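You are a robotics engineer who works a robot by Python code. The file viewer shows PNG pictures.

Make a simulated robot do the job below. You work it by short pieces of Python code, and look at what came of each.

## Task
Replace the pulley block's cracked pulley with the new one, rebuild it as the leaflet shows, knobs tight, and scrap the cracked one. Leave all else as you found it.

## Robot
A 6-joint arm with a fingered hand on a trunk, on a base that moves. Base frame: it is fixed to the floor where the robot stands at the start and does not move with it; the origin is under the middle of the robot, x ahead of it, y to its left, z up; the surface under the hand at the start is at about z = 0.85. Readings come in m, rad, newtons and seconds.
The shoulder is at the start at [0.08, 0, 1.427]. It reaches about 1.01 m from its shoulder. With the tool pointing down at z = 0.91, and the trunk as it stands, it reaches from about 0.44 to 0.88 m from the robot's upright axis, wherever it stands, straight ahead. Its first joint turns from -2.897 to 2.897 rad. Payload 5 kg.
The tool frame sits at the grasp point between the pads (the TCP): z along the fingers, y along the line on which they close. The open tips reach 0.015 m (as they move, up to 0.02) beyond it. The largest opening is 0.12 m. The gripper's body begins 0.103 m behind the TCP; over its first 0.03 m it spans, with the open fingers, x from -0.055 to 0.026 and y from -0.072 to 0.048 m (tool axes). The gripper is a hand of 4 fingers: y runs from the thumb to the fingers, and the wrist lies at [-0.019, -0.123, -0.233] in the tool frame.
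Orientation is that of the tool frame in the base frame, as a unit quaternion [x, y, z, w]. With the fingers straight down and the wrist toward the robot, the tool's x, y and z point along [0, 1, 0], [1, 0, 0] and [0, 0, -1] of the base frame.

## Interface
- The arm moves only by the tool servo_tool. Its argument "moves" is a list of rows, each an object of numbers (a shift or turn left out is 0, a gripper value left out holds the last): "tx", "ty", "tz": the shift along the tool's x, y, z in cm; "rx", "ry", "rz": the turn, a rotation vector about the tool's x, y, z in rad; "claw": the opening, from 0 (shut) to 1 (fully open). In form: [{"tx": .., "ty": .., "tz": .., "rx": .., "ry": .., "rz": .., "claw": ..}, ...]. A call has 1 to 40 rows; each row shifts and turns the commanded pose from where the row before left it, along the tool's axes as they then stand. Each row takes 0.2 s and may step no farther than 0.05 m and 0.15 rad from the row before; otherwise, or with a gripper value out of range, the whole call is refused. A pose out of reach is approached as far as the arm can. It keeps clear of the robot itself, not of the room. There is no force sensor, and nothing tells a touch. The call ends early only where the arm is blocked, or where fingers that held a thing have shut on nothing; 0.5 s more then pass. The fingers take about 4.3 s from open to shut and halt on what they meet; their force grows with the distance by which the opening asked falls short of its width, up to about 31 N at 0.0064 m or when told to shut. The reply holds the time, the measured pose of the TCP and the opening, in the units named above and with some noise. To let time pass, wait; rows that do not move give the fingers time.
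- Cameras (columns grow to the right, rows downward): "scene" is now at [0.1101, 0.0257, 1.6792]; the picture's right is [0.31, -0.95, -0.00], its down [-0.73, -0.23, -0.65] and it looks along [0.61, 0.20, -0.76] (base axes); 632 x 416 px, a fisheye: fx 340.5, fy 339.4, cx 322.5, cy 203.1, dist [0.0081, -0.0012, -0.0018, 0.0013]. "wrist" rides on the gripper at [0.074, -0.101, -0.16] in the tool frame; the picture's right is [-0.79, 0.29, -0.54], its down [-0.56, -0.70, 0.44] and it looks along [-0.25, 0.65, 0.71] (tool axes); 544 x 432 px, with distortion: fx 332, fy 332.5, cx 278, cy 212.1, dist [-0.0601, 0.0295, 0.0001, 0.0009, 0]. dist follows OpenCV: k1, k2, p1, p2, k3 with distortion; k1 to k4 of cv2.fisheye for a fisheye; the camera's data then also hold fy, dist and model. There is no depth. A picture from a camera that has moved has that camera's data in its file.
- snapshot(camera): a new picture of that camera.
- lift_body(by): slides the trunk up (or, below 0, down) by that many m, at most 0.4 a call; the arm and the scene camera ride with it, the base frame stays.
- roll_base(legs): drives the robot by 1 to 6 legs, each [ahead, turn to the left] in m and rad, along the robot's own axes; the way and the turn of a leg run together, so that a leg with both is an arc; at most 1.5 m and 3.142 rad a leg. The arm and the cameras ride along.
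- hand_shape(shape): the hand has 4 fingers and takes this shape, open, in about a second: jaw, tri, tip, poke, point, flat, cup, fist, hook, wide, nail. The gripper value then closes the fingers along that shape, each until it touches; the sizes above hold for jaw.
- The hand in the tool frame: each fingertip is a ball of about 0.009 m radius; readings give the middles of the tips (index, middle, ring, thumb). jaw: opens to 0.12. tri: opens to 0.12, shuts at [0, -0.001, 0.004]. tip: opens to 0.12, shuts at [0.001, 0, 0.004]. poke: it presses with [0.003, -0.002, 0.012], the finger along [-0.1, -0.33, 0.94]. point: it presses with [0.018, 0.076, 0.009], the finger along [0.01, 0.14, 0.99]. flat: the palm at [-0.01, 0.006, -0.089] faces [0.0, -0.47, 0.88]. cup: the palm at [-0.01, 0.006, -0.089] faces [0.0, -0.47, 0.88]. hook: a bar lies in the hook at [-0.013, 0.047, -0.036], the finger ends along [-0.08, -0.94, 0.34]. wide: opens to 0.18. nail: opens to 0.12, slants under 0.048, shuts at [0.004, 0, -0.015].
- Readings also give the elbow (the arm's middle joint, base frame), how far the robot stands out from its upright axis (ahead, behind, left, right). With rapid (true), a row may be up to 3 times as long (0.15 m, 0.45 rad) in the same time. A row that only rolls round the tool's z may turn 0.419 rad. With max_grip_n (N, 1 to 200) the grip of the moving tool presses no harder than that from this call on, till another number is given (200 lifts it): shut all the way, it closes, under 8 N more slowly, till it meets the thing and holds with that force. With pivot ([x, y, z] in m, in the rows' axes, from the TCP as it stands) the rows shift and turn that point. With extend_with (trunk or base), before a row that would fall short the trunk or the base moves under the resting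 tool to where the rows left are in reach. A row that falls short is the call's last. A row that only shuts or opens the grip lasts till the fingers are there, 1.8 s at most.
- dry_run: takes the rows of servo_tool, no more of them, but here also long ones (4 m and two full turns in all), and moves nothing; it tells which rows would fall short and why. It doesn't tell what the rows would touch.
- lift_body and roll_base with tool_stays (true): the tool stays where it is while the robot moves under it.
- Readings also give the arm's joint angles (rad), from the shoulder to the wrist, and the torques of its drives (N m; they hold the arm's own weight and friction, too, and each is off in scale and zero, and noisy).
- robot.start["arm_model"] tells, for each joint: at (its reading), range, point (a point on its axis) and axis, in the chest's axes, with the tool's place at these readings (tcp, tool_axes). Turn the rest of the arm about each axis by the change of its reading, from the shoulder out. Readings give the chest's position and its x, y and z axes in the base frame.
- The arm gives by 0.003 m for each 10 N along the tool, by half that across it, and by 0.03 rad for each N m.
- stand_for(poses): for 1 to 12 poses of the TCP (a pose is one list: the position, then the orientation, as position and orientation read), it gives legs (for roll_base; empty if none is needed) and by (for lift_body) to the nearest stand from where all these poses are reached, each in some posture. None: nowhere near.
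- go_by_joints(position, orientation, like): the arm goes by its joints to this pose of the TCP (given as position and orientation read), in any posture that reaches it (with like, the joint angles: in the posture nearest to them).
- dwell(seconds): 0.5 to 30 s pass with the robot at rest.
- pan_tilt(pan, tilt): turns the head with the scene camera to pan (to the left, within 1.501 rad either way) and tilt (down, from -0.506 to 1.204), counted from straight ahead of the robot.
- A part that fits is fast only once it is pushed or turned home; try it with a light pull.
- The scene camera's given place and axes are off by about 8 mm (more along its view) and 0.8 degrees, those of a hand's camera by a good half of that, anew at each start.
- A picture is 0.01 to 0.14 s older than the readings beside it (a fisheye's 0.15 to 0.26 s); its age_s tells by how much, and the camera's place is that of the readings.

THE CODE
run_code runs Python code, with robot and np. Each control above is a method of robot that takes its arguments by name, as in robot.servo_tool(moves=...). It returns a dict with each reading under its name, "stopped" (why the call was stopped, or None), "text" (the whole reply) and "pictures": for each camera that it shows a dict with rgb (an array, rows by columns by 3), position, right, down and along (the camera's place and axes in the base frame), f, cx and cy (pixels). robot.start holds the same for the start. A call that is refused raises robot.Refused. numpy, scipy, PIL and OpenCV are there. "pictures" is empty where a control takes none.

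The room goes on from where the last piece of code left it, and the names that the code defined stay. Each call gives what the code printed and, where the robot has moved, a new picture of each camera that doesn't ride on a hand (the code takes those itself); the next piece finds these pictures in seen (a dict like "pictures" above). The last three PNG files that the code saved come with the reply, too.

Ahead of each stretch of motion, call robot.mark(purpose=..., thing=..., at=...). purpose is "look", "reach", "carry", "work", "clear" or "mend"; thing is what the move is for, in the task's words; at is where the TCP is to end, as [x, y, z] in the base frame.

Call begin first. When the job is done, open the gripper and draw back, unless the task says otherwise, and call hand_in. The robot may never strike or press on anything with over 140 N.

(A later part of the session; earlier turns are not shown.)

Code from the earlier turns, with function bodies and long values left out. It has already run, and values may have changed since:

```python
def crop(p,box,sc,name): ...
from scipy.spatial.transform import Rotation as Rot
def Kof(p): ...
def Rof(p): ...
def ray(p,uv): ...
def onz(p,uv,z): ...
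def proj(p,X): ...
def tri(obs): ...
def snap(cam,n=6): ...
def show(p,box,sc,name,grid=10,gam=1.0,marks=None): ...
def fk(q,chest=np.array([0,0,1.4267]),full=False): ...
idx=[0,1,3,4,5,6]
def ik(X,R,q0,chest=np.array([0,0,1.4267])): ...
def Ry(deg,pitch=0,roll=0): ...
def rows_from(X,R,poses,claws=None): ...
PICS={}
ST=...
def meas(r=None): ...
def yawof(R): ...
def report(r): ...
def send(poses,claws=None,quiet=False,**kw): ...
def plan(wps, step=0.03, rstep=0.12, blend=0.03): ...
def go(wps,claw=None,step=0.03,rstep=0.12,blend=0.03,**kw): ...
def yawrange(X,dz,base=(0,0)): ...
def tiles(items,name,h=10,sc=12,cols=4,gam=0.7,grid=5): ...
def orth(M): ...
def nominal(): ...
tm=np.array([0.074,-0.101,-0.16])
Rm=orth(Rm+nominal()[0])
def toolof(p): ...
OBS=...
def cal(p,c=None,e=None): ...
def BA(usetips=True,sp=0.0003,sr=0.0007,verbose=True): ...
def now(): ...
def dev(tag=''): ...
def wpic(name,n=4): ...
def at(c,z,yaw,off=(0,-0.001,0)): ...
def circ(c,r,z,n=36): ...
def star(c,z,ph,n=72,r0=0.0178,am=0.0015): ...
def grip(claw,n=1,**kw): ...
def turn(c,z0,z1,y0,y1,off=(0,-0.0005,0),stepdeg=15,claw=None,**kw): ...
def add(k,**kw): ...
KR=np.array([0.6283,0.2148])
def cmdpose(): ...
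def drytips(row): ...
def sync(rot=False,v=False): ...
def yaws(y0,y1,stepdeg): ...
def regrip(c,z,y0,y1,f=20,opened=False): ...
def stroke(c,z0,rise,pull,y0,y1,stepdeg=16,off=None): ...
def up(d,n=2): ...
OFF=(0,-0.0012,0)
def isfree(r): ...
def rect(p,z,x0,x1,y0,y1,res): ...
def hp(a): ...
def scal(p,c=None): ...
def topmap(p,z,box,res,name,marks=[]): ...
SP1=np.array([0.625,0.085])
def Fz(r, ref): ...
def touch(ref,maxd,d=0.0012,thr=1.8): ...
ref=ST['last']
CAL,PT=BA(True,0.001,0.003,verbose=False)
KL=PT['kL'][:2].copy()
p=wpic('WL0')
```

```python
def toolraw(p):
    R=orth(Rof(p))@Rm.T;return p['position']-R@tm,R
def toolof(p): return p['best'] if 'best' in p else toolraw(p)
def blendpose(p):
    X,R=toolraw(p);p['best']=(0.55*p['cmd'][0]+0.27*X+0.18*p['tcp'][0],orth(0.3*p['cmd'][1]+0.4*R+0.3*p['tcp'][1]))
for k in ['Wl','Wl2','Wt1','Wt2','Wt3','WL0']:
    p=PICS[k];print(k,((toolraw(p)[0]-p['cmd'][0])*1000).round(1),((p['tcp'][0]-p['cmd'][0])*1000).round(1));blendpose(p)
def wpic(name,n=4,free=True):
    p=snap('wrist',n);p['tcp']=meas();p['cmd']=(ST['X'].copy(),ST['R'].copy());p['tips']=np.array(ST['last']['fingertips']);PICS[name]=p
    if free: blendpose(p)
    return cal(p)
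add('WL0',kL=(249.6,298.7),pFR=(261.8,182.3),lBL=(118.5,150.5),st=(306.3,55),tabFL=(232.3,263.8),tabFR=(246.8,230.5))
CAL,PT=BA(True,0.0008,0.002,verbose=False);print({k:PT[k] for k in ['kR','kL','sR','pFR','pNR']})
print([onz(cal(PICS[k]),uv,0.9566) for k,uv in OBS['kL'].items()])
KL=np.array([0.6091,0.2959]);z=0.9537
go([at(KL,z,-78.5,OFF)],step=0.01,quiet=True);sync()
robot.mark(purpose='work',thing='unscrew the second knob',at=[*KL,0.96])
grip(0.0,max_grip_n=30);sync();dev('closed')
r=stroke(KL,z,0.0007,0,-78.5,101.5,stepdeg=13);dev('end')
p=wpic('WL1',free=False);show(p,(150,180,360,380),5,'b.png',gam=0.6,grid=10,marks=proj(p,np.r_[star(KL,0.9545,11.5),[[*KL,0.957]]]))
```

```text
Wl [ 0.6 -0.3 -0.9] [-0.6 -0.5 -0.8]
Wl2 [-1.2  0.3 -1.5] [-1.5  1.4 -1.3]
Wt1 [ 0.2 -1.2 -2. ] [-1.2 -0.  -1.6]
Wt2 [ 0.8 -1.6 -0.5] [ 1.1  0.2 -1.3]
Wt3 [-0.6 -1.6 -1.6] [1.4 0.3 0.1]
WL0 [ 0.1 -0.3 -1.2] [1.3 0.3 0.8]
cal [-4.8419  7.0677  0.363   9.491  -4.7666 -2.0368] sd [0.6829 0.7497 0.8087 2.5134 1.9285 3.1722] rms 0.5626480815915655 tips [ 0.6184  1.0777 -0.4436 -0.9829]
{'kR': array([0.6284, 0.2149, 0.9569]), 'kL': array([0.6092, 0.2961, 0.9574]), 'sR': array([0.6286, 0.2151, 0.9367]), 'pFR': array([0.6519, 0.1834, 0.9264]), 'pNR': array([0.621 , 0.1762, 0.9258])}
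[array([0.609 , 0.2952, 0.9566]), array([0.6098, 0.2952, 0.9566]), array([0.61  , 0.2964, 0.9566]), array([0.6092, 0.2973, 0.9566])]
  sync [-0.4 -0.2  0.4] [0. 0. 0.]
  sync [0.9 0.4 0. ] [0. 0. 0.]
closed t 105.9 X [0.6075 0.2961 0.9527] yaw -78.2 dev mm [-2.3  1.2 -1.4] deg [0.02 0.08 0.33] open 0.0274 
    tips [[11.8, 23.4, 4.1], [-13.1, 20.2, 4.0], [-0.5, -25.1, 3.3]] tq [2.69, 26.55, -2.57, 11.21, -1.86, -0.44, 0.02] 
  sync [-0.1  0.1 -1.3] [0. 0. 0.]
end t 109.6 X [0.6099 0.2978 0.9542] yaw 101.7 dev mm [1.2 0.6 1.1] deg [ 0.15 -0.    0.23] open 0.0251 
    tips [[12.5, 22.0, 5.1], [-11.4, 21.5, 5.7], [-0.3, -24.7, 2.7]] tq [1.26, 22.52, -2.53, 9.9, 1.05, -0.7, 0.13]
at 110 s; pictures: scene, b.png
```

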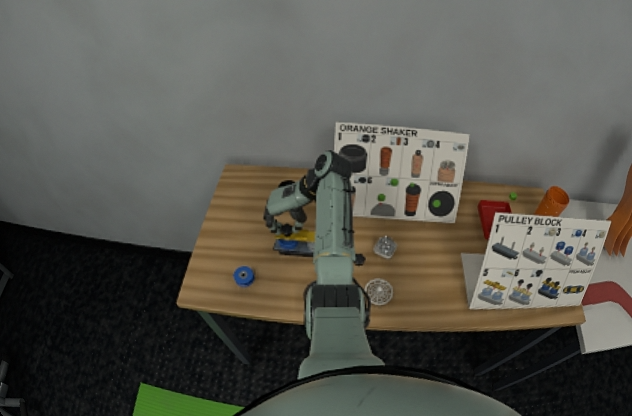

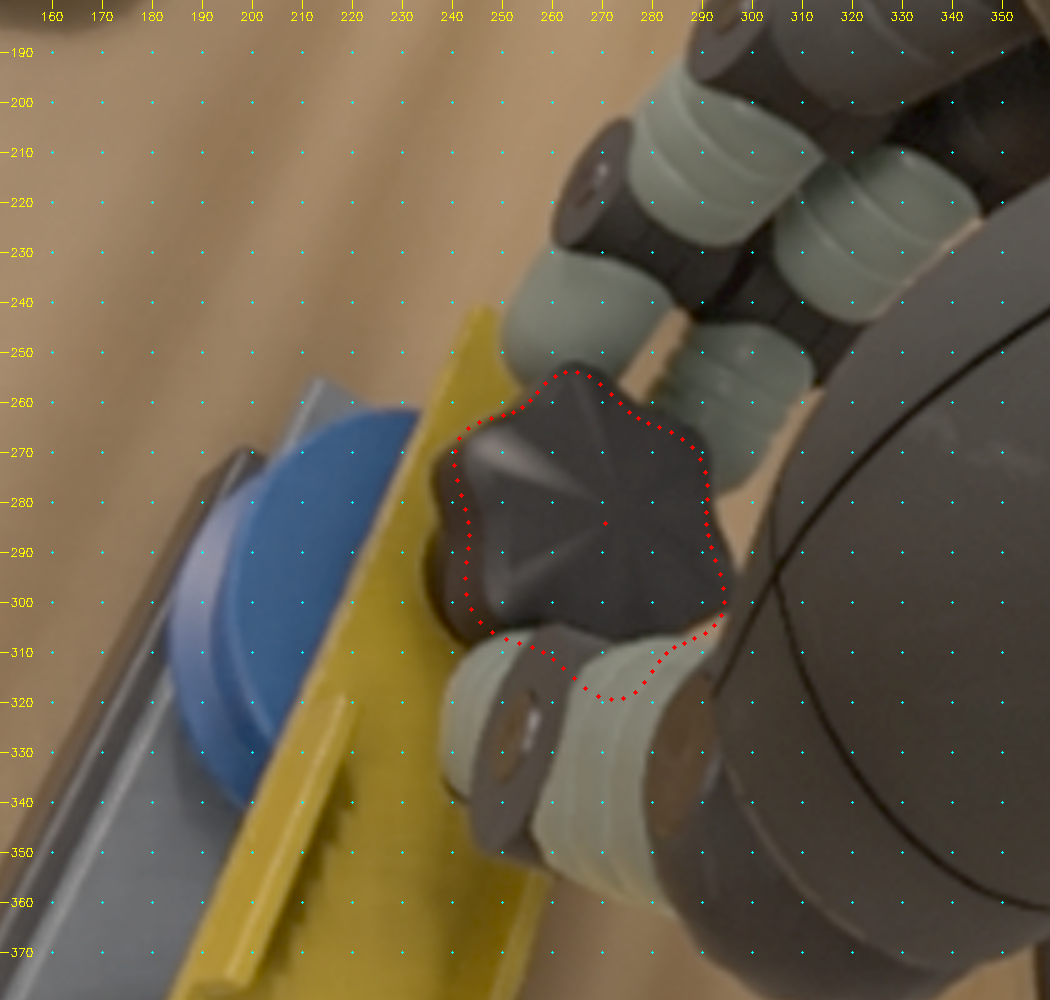

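```python
for i in range(2,8):
    z=0.9537+0.0007*(i-1)
    regrip(KL,z,101.5,-78.5)
    r=stroke(KL,z,0.0007,0.0 if i<7 else 0.003,-78.5,101.5);dev('end %d'%i)
    if r['stopped']: break
p=wpic('WL7',free=False);show(p,(150,180,360,380),5,'b.png',gam=0.6,grid=10,marks=proj(p,np.r_[star(KL,0.959,11.5),[[*KL,0.9615]]]))
```

```text
sync [-0.5 -0.3 -0.4] [0. 0. 0.]
  sync [0.7 0.6 0.3] [0. 0. 0.]
  sync [-0.6 -0.1  0.3] [0. 0. 0.]
closed t 115.7 X [0.6095 0.2954 0.9539] yaw -78.3 dev mm [ 0.   0.3 -1.1] deg [-0.1  -0.06  0.18] open 0.0288 
    tips [[12.0, 21.7, 4.7], [-11.0, 20.7, 4.0], [0.2, -25.6, 3.3]] tq [1.75, 26.34, -2.38, 10.95, -1.45, -0.45, -0.05] 
  sync [ 0.6  0.4 -0.1] [0. 0. 0.]
end 2 t 119.0 X [0.6104 0.2984 0.955 ] yaw 101.4 dev mm [0.9 0.9 0. ] deg [ 0.32 -0.47 -0.08] open 0.0278 
    tips [[12.3, 21.4, 5.0], [-10.7, 20.0, 4.9], [-1.0, -25.7, 2.4]] tq [4.38, 24.42, -2.46, 10.89, 0.28, -0.38, -0.1] 
  sync [0.  0.5 1. ] [0. 0. 0.]
  sync [-0.6 -0.5 -0.6] [0. 0. 0.]
closed t 125.4 X [0.6103 0.293  0.9564] yaw -78.5 dev mm [ 1.5 -1.7  1. ] deg [-0.23 -0.12 -0.02] open 0.0275 
    tips [[11.0, 19.3, 4.2], [-11.5, 18.6, 3.7], [0.2, -29.0, 2.7]] tq [-0.21, 26.37, -2.51, 10.57, -0.78, -0.26, -0.11] 
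  sync [1.1 0.5 0.2] [0. 0. 0.]
end 3 t 128.6 X [0.6105 0.2996 0.9559] yaw 101.4 dev mm [ 0.5  2.1 -0.1] deg [ 0.33  0.17 -0.13] open 0.026 
    tips [[12.1, 18.4, 5.3], [-11.3, 19.9, 3.8], [0.9, -28.7, 2.9]] tq [3.75, 24.7, -2.65, 10.76, 0.28, -0.26, -0.06] 
  sync [-1.  -0.4  0.1] [0. 0. 0.]
  sync [ 0.4 -0.2  0.4] [0. 0. 0.]
  sync [-0.4  0.2 -0.4] [0. 0. 0.]
closed t 134.8 X [0.6118 0.2935 0.9544] yaw -78.4 dev mm [ 2.5 -1.2 -1.3] deg [-0.19  0.06  0.13] open 0.0291 
    tips [[11.2, 19.5, 3.7], [-12.6, 20.6, 3.0], [0.9, -26.8, 3.6]] tq [1.36, 27.07, -2.68, 10.92, -1.27, -0.57, -0.08] 
  sync [ 1.  -0.1  0.4] [0. 0. 0.]
end 4 t 137.9 X [0.6094 0.2992 0.9574] yaw 101.8 dev mm [-0.4  2.2  0.4] deg [ 0.47 -0.35  0.26] open 0.0269 
    tips [[12.9, 20.2, 5.2], [-12.2, 19.7, 5.2], [-0.9, -26.5, 2.9]] tq [4.2, 25.75, -2.61, 11.65, 0.24, 0.19, -0.19] 
  sync [-0.8  0.2  0.4] [0. 0. 0.]
  sync [ 0.6 -0.4 -0.1] [0. 0. 0.]
  sync [-0.5  0.6 -0.5] [0. 0. 0.]
closed t 144.1 X [0.609  0.2946 0.9556] yaw -78.6 dev mm [-0.4 -0.4 -0.3] deg [-0.1   0.02 -0.08] open 0.0284 
    tips [[10.7, 21.6, 5.1], [-11.7, 20.0, 4.2], [0.4, -26.4, 3.2]] tq [1.66, 27.27, -2.54, 10.8, -1.55, -0.39, -0.02] 
  sync [ 0.3 -0.4  0.6] [0. 0. 0.]
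end 5 t 147.2 X [0.6099 0.2987 0.9563] yaw 101.7 dev mm [ 0.8  2.  -1.5] deg [ 0.21 -0.45  0.2 ] open 0.0276 
    tips [[12.4, 21.7, 4.5], [-11.3, 20.6, 4.9], [-1.4, -26.6, 3.5]] tq [3.05, 23.92, -2.5, 11.8, 0.71, -0.38, -0.04] 
  sync [0.4 0.4 0.4] [0. 0. 0.]
  sync [-0.9 -0.8  0. ] [0. 0. 0.]
  sync [ 0.1  0.7 -0.6] [0. 0. 0.]
closed t 153.4 X [0.6081 0.2918 0.9566] yaw -78.5 dev mm [-0.4 -2.8  0. ] deg [-0.02 -0.   -0.04] open 0.0284 
    tips [[11.1, 19.0, 4.7], [-11.9, 17.6, 4.4], [0.5, -28.6, 1.7]] tq [1.1, 26.81, -2.63, 11.07, -1.2, -0.33, -0.07] 
  sync [ 0.2 -1.   1. ] [0. 0. 0.]
end 6 t 156.5 X [0.6115 0.3    0.9589] yaw 101.5 dev mm [2.5 3.9 0. ] deg [ 0.48 -0.21  0.03] open 0.0256 
    tips [[11.7, 20.5, 4.7], [-11.8, 19.0, 5.0], [-1.0, -26.8, 2.7]] tq [4.72, 26.29, -2.49, 12.15, 0.24, -0.7, 0.01] 
  sync [ 0.4  0.6 -0. ] [0. 0. 0.]
closed t 162.9 X [0.6089 0.2935 0.9581] yaw -78.7 dev mm [-0.2 -1.   0.1] deg [-0.06 -0.11 -0.23] open 0.0269 
    tips [[12.3, 20.4, 5.0], [-11.3, 19.4, 4.0], [0.4, -28.2, 3.4]] tq [1.33, 26.11, -2.62, 10.42, -1.14, -0.09, -0.04] 
  sync [ 0.6 -0.1  0.7] [0. 0. 0.]
end 7 t 165.9 X [0.6108 0.2986 0.9592] yaw 101.3 dev mm [ 1.3  1.6 -3. ] deg [ 0.21 -0.37 -0.2 ] open 0.0262 
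    tips [[10.7, 21.4, 5.3], [-10.7, 21.2, 4.7], [0.3, -25.2, 3.2]] tq [2.59, 26.15, -2.66, 12.23, 1.2, -0.51, 0.02]
at 166 s; pictures: scene, b.png
```

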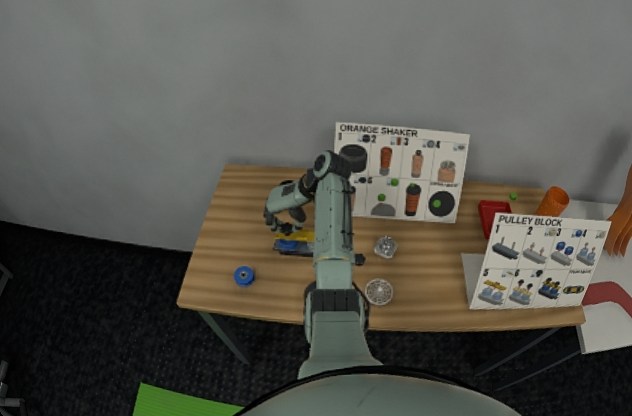

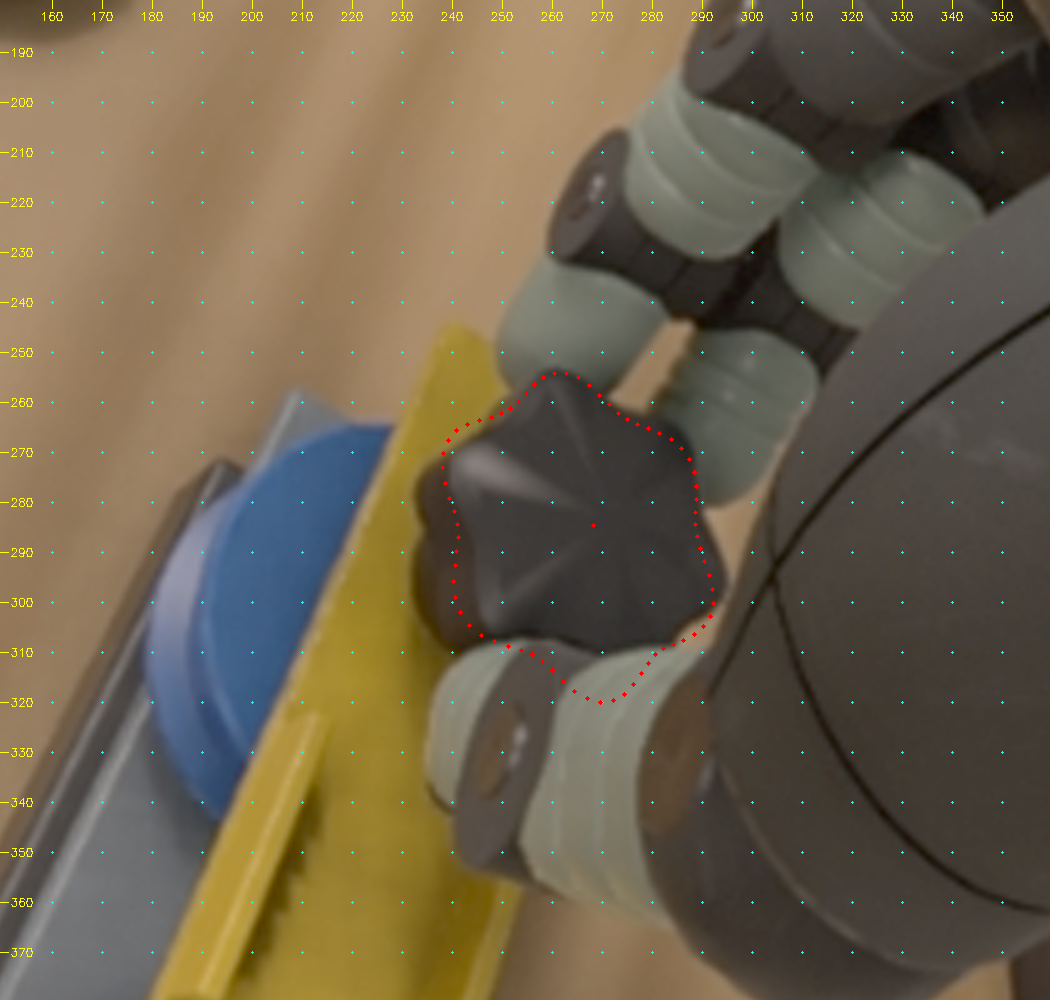

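```python
def sync(rot=False,v=False,g=0.4):
    T0=drytips(dict(tz=0.0));R=ST['R']
    if rot:
        z=-(drytips(dict(tz=-50.0))-T0).mean(0)*2;y=(drytips(dict(ty=50.0))-T0).mean(0)*2
        R=orth(np.c_[np.cross(y,z),y,z]);a=Rot.from_matrix(R@ST['R'].T).as_rotvec()
        if np.linalg.norm(a)<0.006: R=Rot.from_rotvec(a*g).as_matrix()@ST['R']
    X=(T0-np.array(ST['last']['fingertips'])@R.T).mean(0)
    d=(X-ST['X']);a=np.degrees(Rot.from_matrix(R@ST['R'].T).as_rotvec())
    if v or np.linalg.norm(d)>0.0015 or np.linalg.norm(a)>.15: print('  sync',(d*1000).round(1),a.round(2))
    ST['X'],ST['R']=ST['X']+d*(g if np.linalg.norm(d)<0.0018 else 1),R
KL=np.array([0.6094,0.2966])
for i in range(8,11):
    z=0.9537+0.0007*(i-1)
    regrip(KL,z,101.5,-77 if i==8 else -78.5)
    r=stroke(KL,z,0.0007,0.004,-77 if i==8 else -78.5,101.5);dev('end %d'%i)
    if r['stopped'] or isfree(r): break
p=wpic('WL9',free=False);show(p,(150,180,360,380),5,'b.png',gam=0.6,grid=10,marks=proj(p,np.r_[star(KL,0.959,11.5),[[*KL,0.9615]]]))
```

```text
closed t 172.1 X [0.6091 0.2955 0.9576] yaw -77.2 dev mm [-0.3 -0.2 -0.6] deg [-0.22  0.12 -0.18] open 0.0284 
    tips [[11.8, 20.9, 5.4], [-11.9, 20.4, 4.2], [-0.1, -26.4, 2.0]] tq [1.49, 26.67, -2.51, 11.31, -1.39, -0.33, -0.03] 
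end 8 t 175.2 X [0.6096 0.297  0.9629] yaw 101.5 dev mm [ 0.2 -0.8 -0.8] deg [ 0.36 -0.29 -0.01] open 0.0275 
    tips [[11.8, 20.9, 5.4], [-10.8, 21.0, 4.6], [-1.1, -26.2, 3.4]] tq [1.86, 25.57, -2.64, 11.25, 1.21, 0.31, -0.04]
at 175 s; pictures: scene, b.png
```

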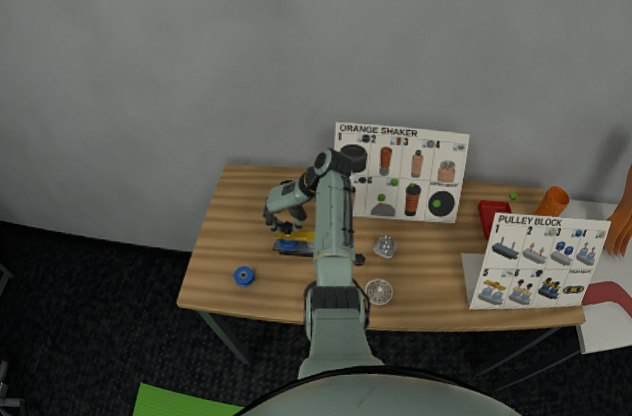

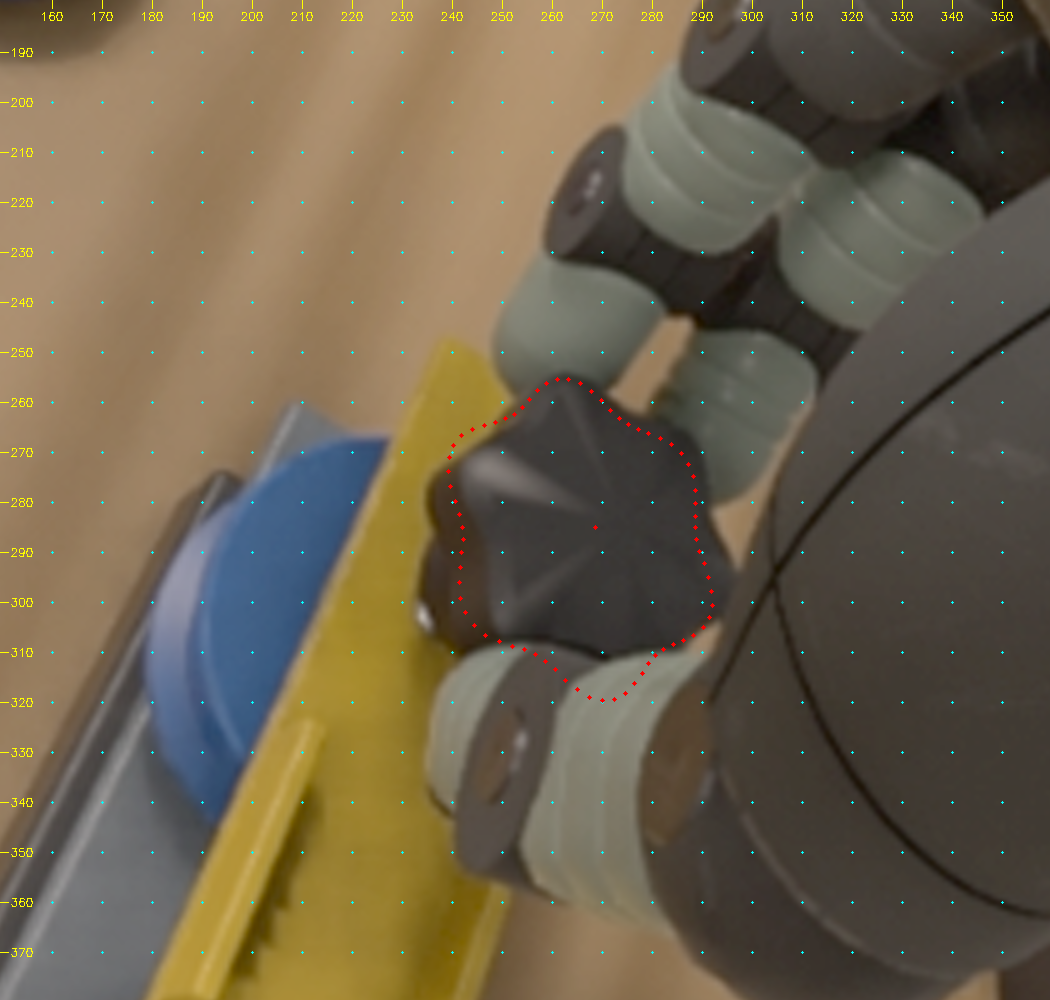

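```python
SP2=np.array([0.512,0.275])
robot.mark(purpose='carry',thing='second knob to the table',at=[*SP2,0.877])
go([at(KL,0.998,101.5,OFF)],step=0.008,quiet=True);sync();dev()
p=wpic('WLl');show(p,(150,220,310,380),6,'b.png',gam=0.6,grid=10,marks=proj(p,[[*KL,z] for z in [0.926,0.9366]]))
show(p,(0,0,544,432),2,'c.png',grid=50,gam=0.7)
go([at(SP2,0.99,70,OFF),at(SP2,0.93,60,OFF),at(SP2,0.882,60,OFF)],step=0.022,rstep=0.14,quiet=True);sync();dev()
p=wpic('Wu1');show(p,(0,0,544,432),2,'a.png',grid=50,gam=0.7)
```

```text
t 176.8 X [0.6086 0.2968 0.9971] yaw 101.3 dev mm [-0.9 -0.9 -0.8] deg [ 0.27 -0.1  -0.23] open 0.0277 
    tips [[11.5, 21.5, 4.6], [-10.8, 21.0, 4.6], [0.4, -26.0, 3.0]] tq [1.31, 25.47, -2.55, 11.39, 1.29, 0.25, 0.0] 
 t 179.4 X [0.5127 0.2762 0.879 ] yaw 59.9 dev mm [ 0.3  0.  -2.9] deg [ 0.21 -0.03 -0.07] open 0.0277 
    tips [[11.5, 21.5, 4.6], [-12.1, 20.8, 4.2], [0.4, -26.0, 3.0]] tq [1.41, 14.2, -2.58, 12.57, 0.84, 1.12, -0.07]
at 179 s; pictures: scene, b.png, c.png, a.png
```

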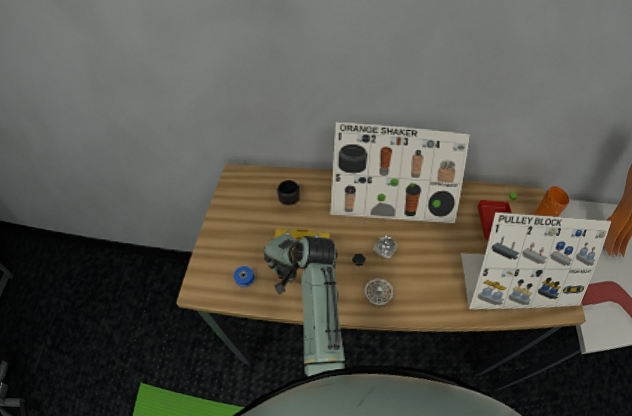

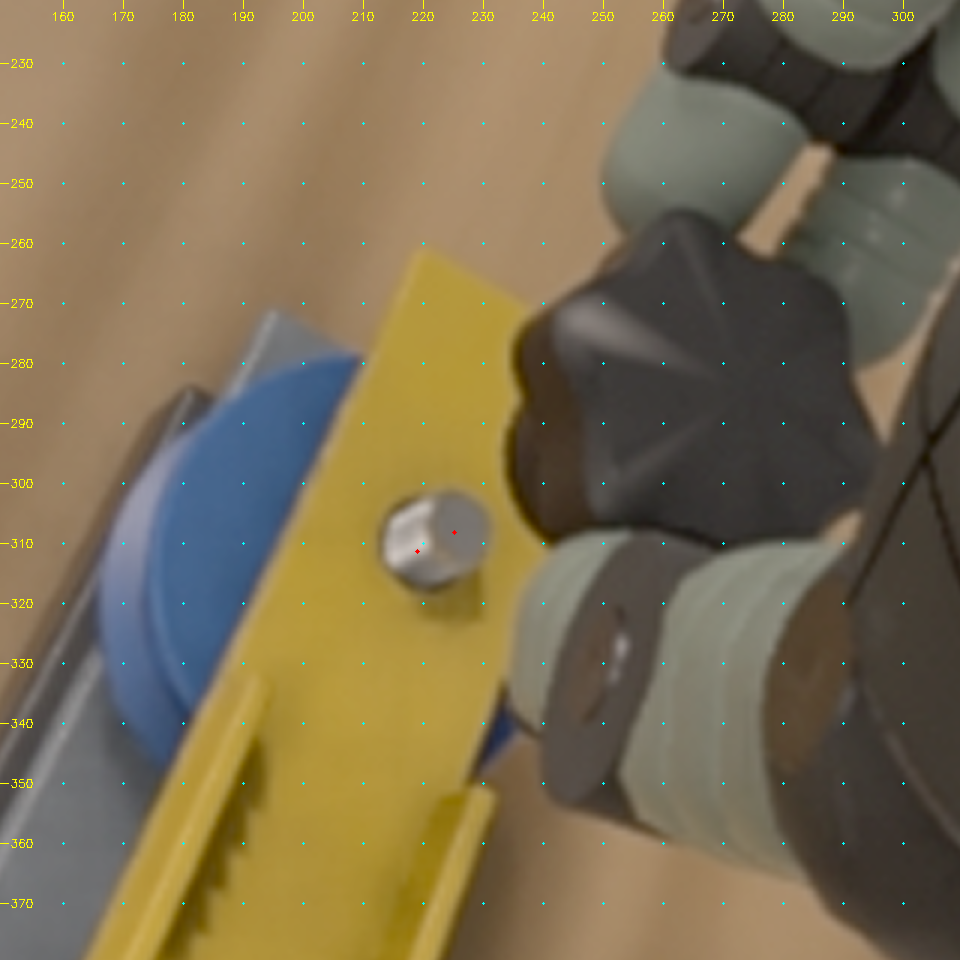

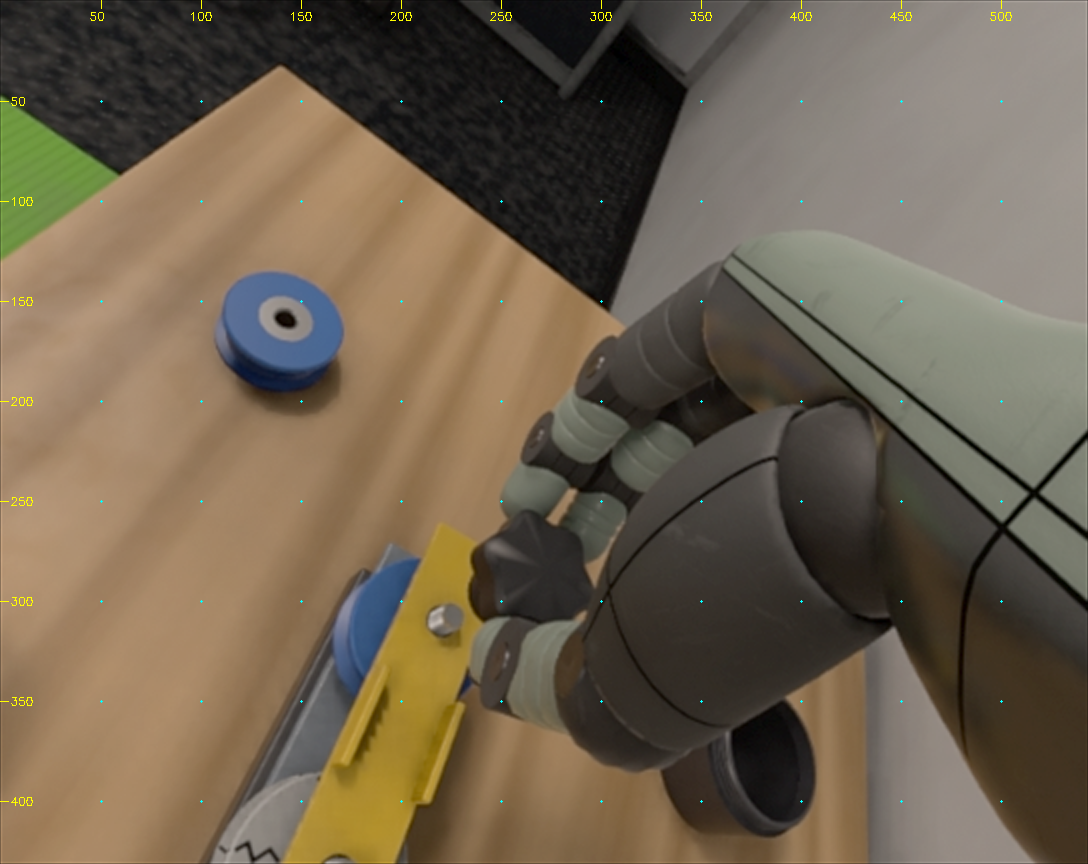

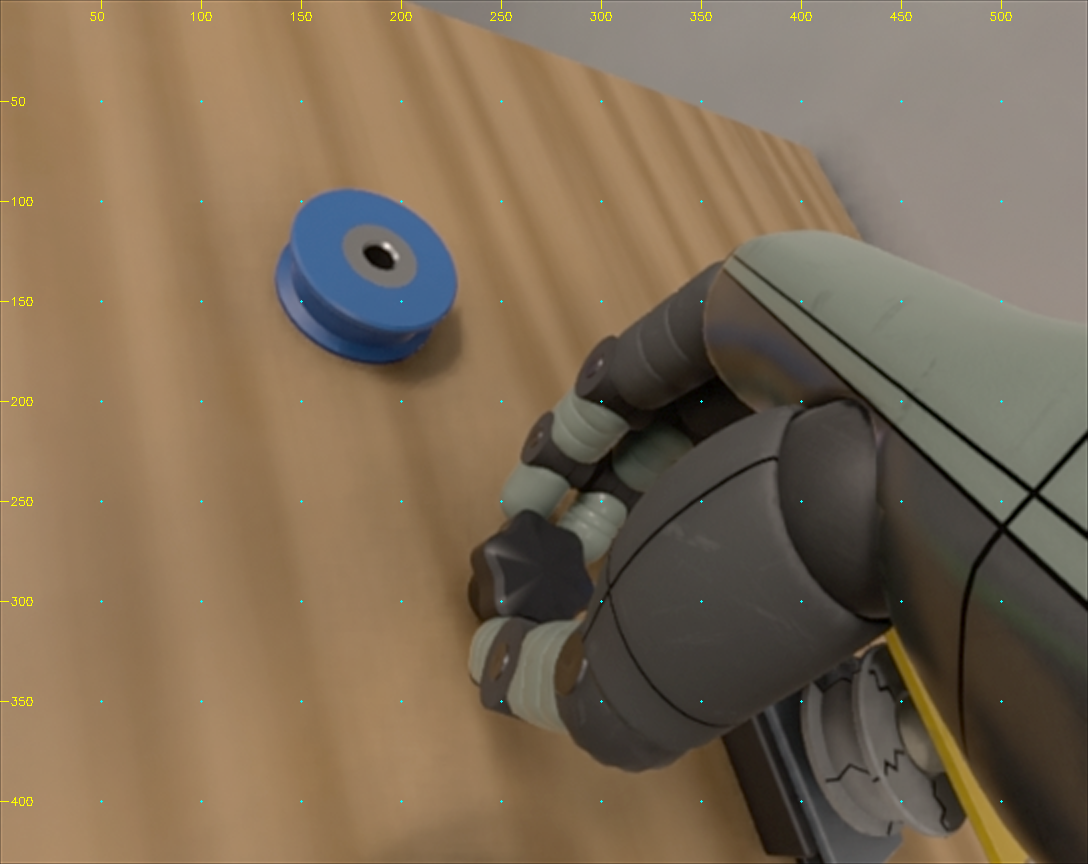

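```python
ref=ST['last'];r=go([at(SP2,0.876,60,OFF)],step=0.003,quiet=True);sync();F=Fz(r,ref);print(F)
if F[2]<1.8: touch(ref,0.0024)
dev();Z2=ST['X'][2]
robot.mark(purpose='clear',thing='second knob',at=[*SP2,0.95])
grip(0.42);sync();p=wpic('Wu2')
show(p,(125,80,245,195),8,'a.png',gam=0.7)
show(cal(PICS['Wu1']),(355,300,520,432),6,'b.png',gam=0.6)
tiles([(PICS['WLl'],uv) for uv in [(142.5,159),(219.8,260),(194,333),(171.5,383),(232,352),(214,401),(226.2,307.7)]]+[(PICS['Wu1'],(190,127.5)),(PICS['W7'],(195.5,88)),(PICS['W8'],(195.5,88)),(PICS['WL0'],(186.5,349)),(PICS['WL0'],(229,370))],'c.png')
```

```text
[-0.0329  0.03    0.1347]
z 0.8748 F [-1.2 -0.9  3.5]
 t 180.3 X [0.5124 0.2767 0.8745] yaw 59.9 dev mm [-0.2  0.8 -0.3] deg [ 0.35 -0.08 -0.11] open 0.0278 
    tips [[11.5, 21.5, 4.6], [-12.1, 20.8, 4.2], [0.4, -26.0, 3.0]] tq [1.44, 13.98, -2.48, 11.2, 0.62, 1.03, -0.11]
at 182 s; pictures: scene, a.png, b.png, c.png
```

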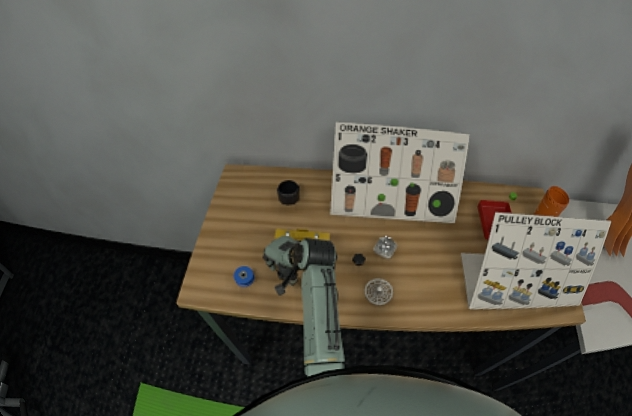

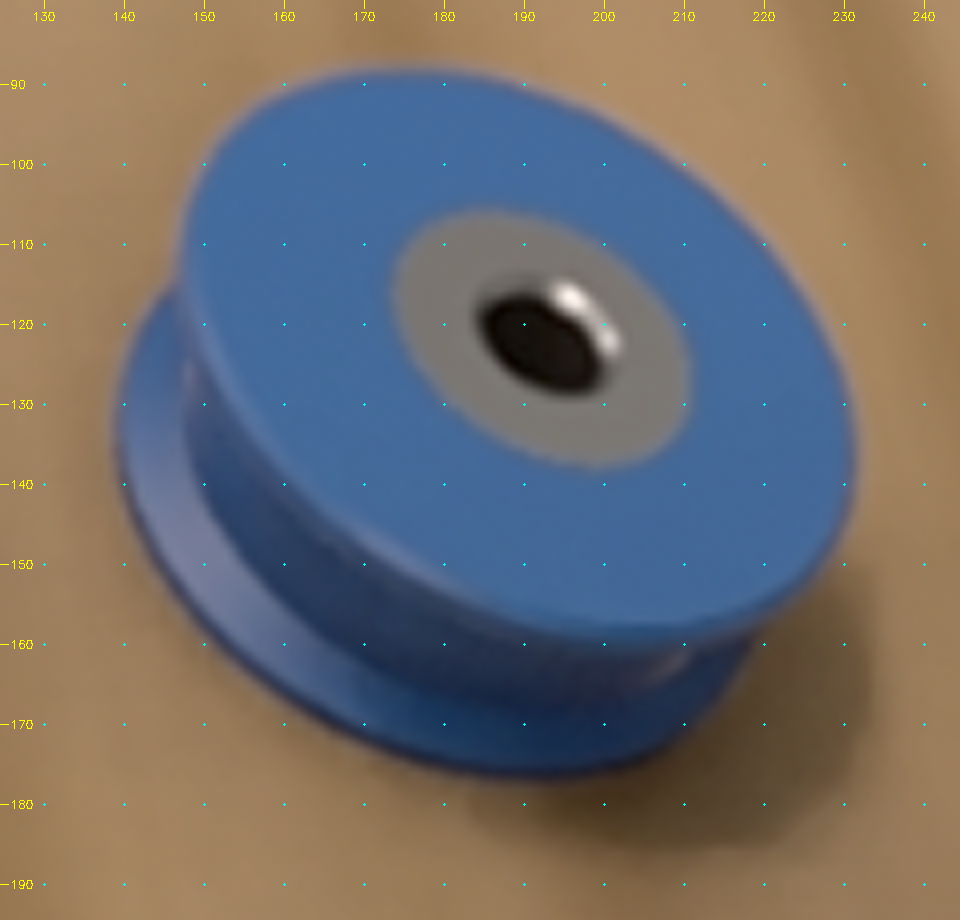

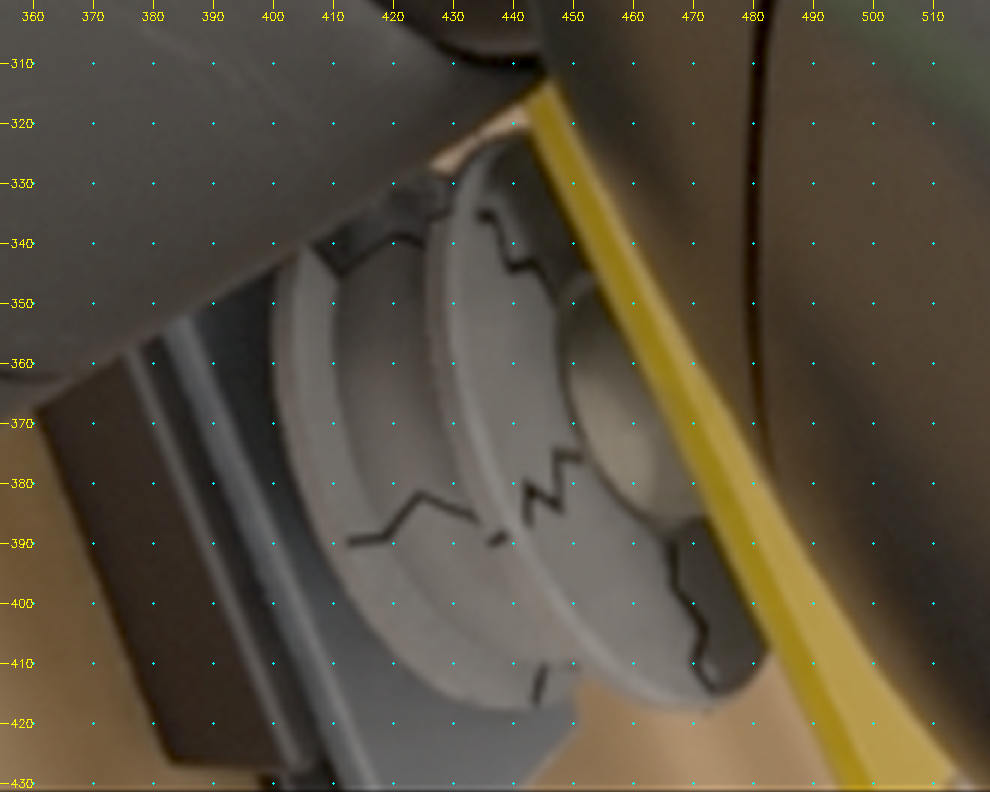

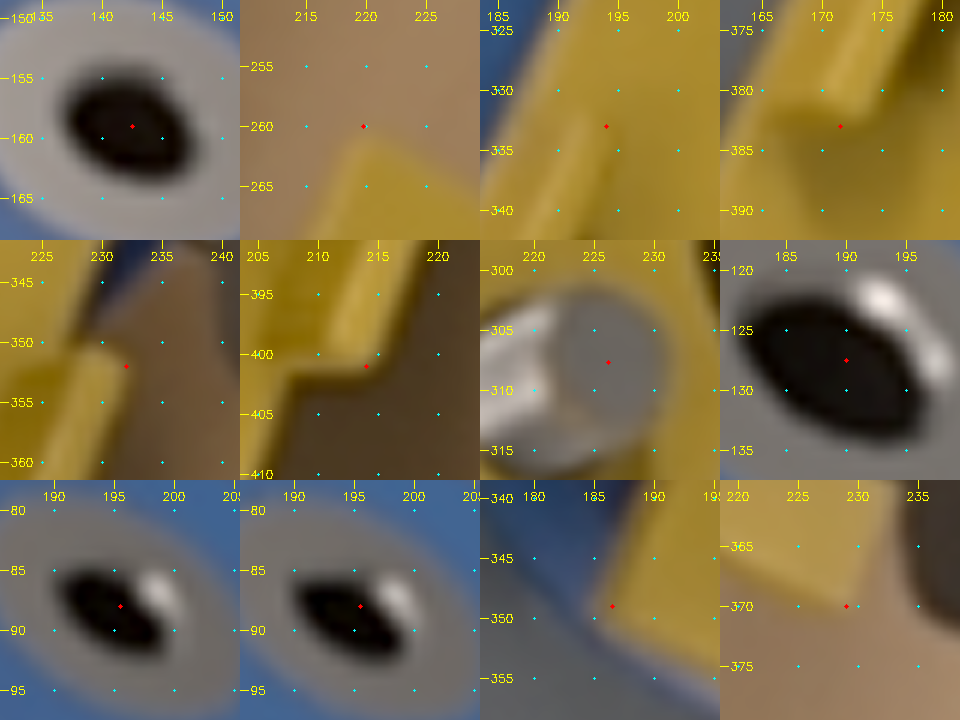

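```python
add('WLl',sL=(226.2,307.6),pNL=(219.5,260),tabNL=(192,331.3),tabFL=(228.2,350.2),tabFR=(210.3,399.8),nP=(142.8,158.4))
add('WL0',pFL=(186.7,350),pNL=(229.7,370.3))
add('Wu1',nP=(189.9,127.2),cr1=(447,375),cr2=(447.7,384.3),cr3=(442.8,380.5))
add('Wu2',nP=(192.4,121.5));add('W8',nP=(195.3,87.8))
CAL,PT=BA(True,0.0008,0.002,verbose=False)
for k in ['kR','kL','sR','sL','pFR','pNR','pFL','pNL','tabFR','tabFL','tabNL','nP','cr1']: print(k,PT[k])
sL=onz(cal(PICS['WLl']),(226.2,307.6),PT['sR'][2]);print(sL,onz(cal(PICS['WL0']),(186.7,350),0.926))
SR=np.array([0.6286,0.2151]);SL=np.array([0.6094,0.2966]);PC=(SR+SL)/2;d=SL-SR;PY=np.degrees(np.arctan2(d[1],d[0]))-90;print(PC,PY,np.linalg.norm(d))
robot.mark(purpose='reach',thing='top plate',at=[*PC,0.937])
go([at(SP2,0.95,60,OFF),at(SP2+[0.03,0],0.985,45,OFF),at(PC,0.985,PY,OFF),at(PC,0.962,PY,OFF)],claw=0.38,step=0.025,rstep=0.14,quiet=True);sync(True);dev()
p=wpic('P0');show(p,(130,180,360,400),4.5,'a.png',gam=0.6,marks=proj(p,[PT[k] for k in ['sR','pFR','pNR','pNL','tabFR','tabFL','tabNL']]+[[*SL,0.9367],[*PC,0.926]]))
```

```text
code12:58: RuntimeWarning: invalid value encountered in sqrt
  sd=np.sqrt(np.diag(np.linalg.inv(s.jac.T@s.jac)))
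cal [-4.4866  6.7955  0.0219  9.5278 -5.2761 -0.9607] sd [0.5959 0.6385 0.7518 2.3414 1.8526 2.6108] rms 0.5462277020209837 tips [ 0.6216  1.0239 -0.5109 -1.1041]
kR [0.6283 0.2151 0.9569]
kL [0.6092 0.2965 0.9575]
sR [0.6285 0.2154 0.9366]
sL [0.5366 0.1418 1.2577]
pFR [0.6518 0.1835 0.9264]
pNR [0.6209 0.1764 0.9257]
pFL [0.663  0.4056 1.1596]
pNL [0.5853 0.3276 0.9268]
tabFR [0.6353 0.2433 0.9372]
tabFL [0.6282 0.2742 0.9371]
tabNL [0.6    0.2677 0.9374]
nP [0.4684 0.3836 0.8747]
cr1 [0.6107 0.2118 0.9114]
[0.6097 0.2973 0.9366] [0.6161 0.3361 0.926 ]
[0.619  0.2559] 13.25619269863357 0.08373105755930707
 t 184.5 X [0.621  0.2555 0.9625] yaw 13.3 dev mm [ 0.9 -0.8  0.6] deg [-0.08  0.08  0.17] open 0.0438 
    tips [[10.7, 31.7, 4.8], [-11.2, 32.1, 5.1], [-0.8, -32.4, 3.3]] tq [1.23, 18.73, -2.42, 12.84, -0.41, 1.5, -0.06]
at 184 s; pictures: scene, a.png
```

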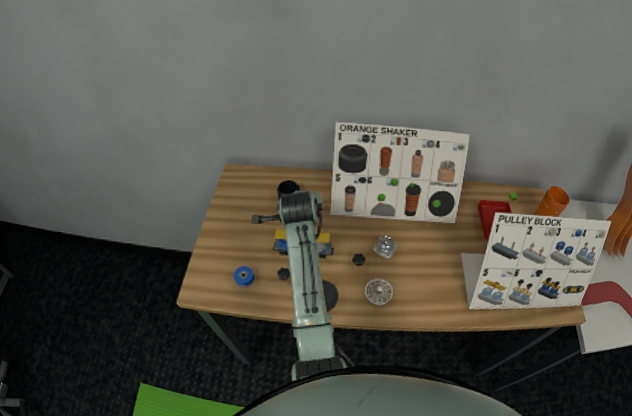

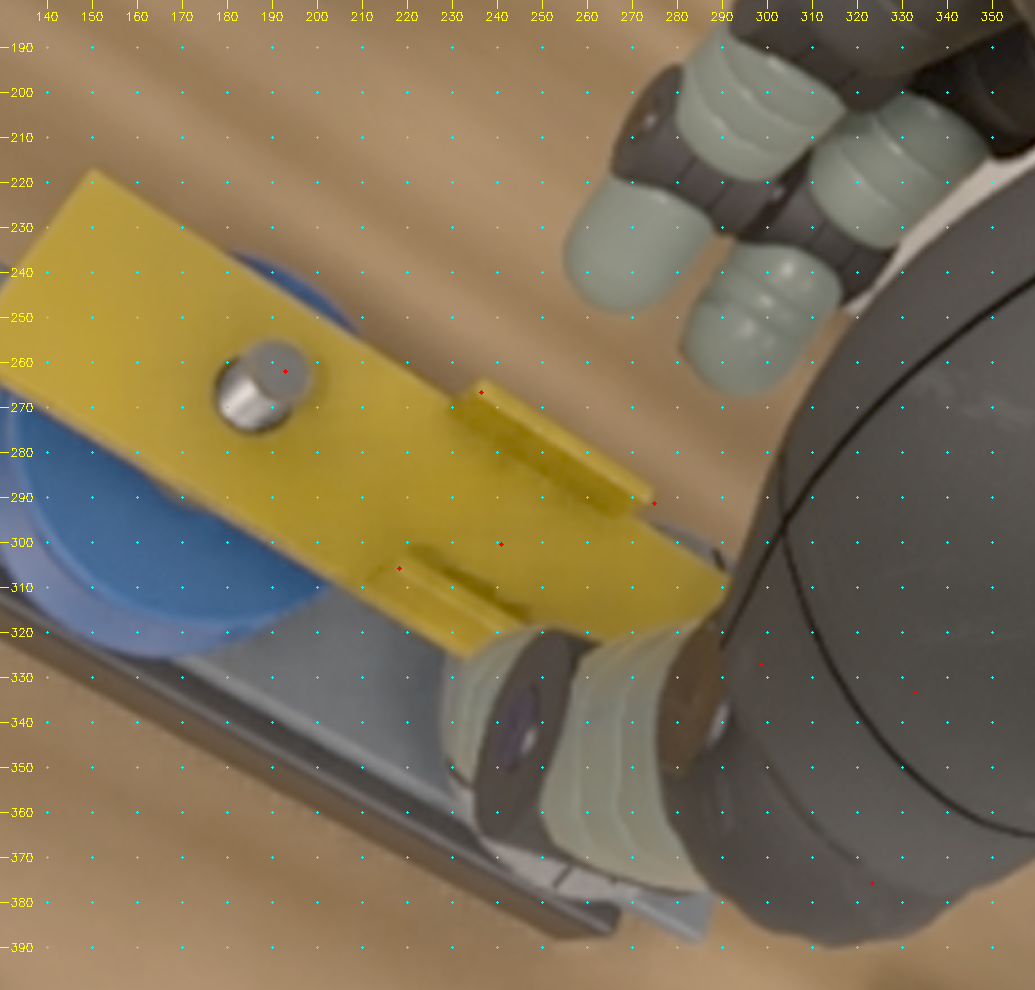

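```python
add('P0',sL=(191,261.6),pFL=(150,216.7),tabFR=(274,291.2),tabFL=(235.3,266.7))
CAL,PT=BA(True,0.0008,0.002,verbose=False)
for k in ['sR','sL','pFL']: print(k,PT[k])
SR=np.array([0.6286,0.2154]);SL=np.array([0.6096,0.2973]);PC=(SR+SL)/2;PY=13.1;OP=(0,-0.0005,0)
go([at(PC,0.937,PY,OP)],step=0.008,quiet=True);sync();dev()
ref=ST['last']
grip(0.0,max_grip_n=15);sync();dev('closed');print(Fz(ST['last'],ref))
p=wpic('P1',free=False);show(p,(130,180,360,400),4.5,'a.png',gam=0.6,marks=proj(p,[PT[k] for k in ['sL','pFL','pNL','tabFR','tabFL','tabNL']]))
robot.mark(purpose='carry',thing='top plate to the table',at=[0.575,0.465,0.865])
r=up(0.006,3);dev('6mm');print(Fz(r,ref))
p=wpic('P2');show(p,(130,180,360,400),4.5,'b.png',gam=0.6,marks=proj(p,[PT[k] for k in ['sL','pFL','pNL','tabFR','tabFL','tabNL']]))
```

```text
cal [-4.5311  6.7819 -0.0116  9.595  -5.1101 -1.048 ] sd [0.5913 0.6332 0.7499 2.3232 1.8413 2.5807] rms 0.5389289846435479 tips [ 0.6111  1.0032 -0.5214 -1.1262]
sR [0.6285 0.2154 0.9365]
sL [0.61   0.2972 0.9352]
pFL [0.6162 0.3354 0.9276]
 t 185.8 X [0.6206 0.2543 0.9361] yaw 12.9 dev mm [ 1.2 -2.2 -0.8] deg [-0.12 -0.07 -0.16] open 0.0438 
    tips [[10.7, 31.7, 4.8], [-11.2, 32.1, 5.1], [-0.8, -32.4, 3.3]] tq [1.37, 17.95, -2.51, 12.69, -0.34, 1.49, -0.01] 
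closed t 187.5 X [0.6205 0.2544 0.9361] yaw 12.9 dev mm [ 1.2 -2.  -0.9] deg [-0.11 -0.12 -0.15] open 0.0264 
    tips [[10.9, 22.2, 4.8], [-11.1, 22.1, 4.6], [-0.2, -23.8, 4.4]] tq [1.43, 18.98, -2.71, 12.66, -0.37, 1.49, -0.05] 
[-0.5451 -0.0872 -0.1713]
6mm t 188.6 X [0.6209 0.2551 0.9425] yaw 12.9 dev mm [ 1.6 -1.4 -0.5] deg [-0.05 -0.14 -0.19] open 0.0259 
    tips [[10.9, 22.2, 4.8], [-11.1, 22.1, 4.6], [-0.2, -23.8, 4.4]] tq [1.39, 20.09, -2.67, 13.43, -0.32, 1.59, -0.03] 
[-0.0698 -0.0798 -2.1314]
at 189 s; pictures: scene, a.png, b.png
```

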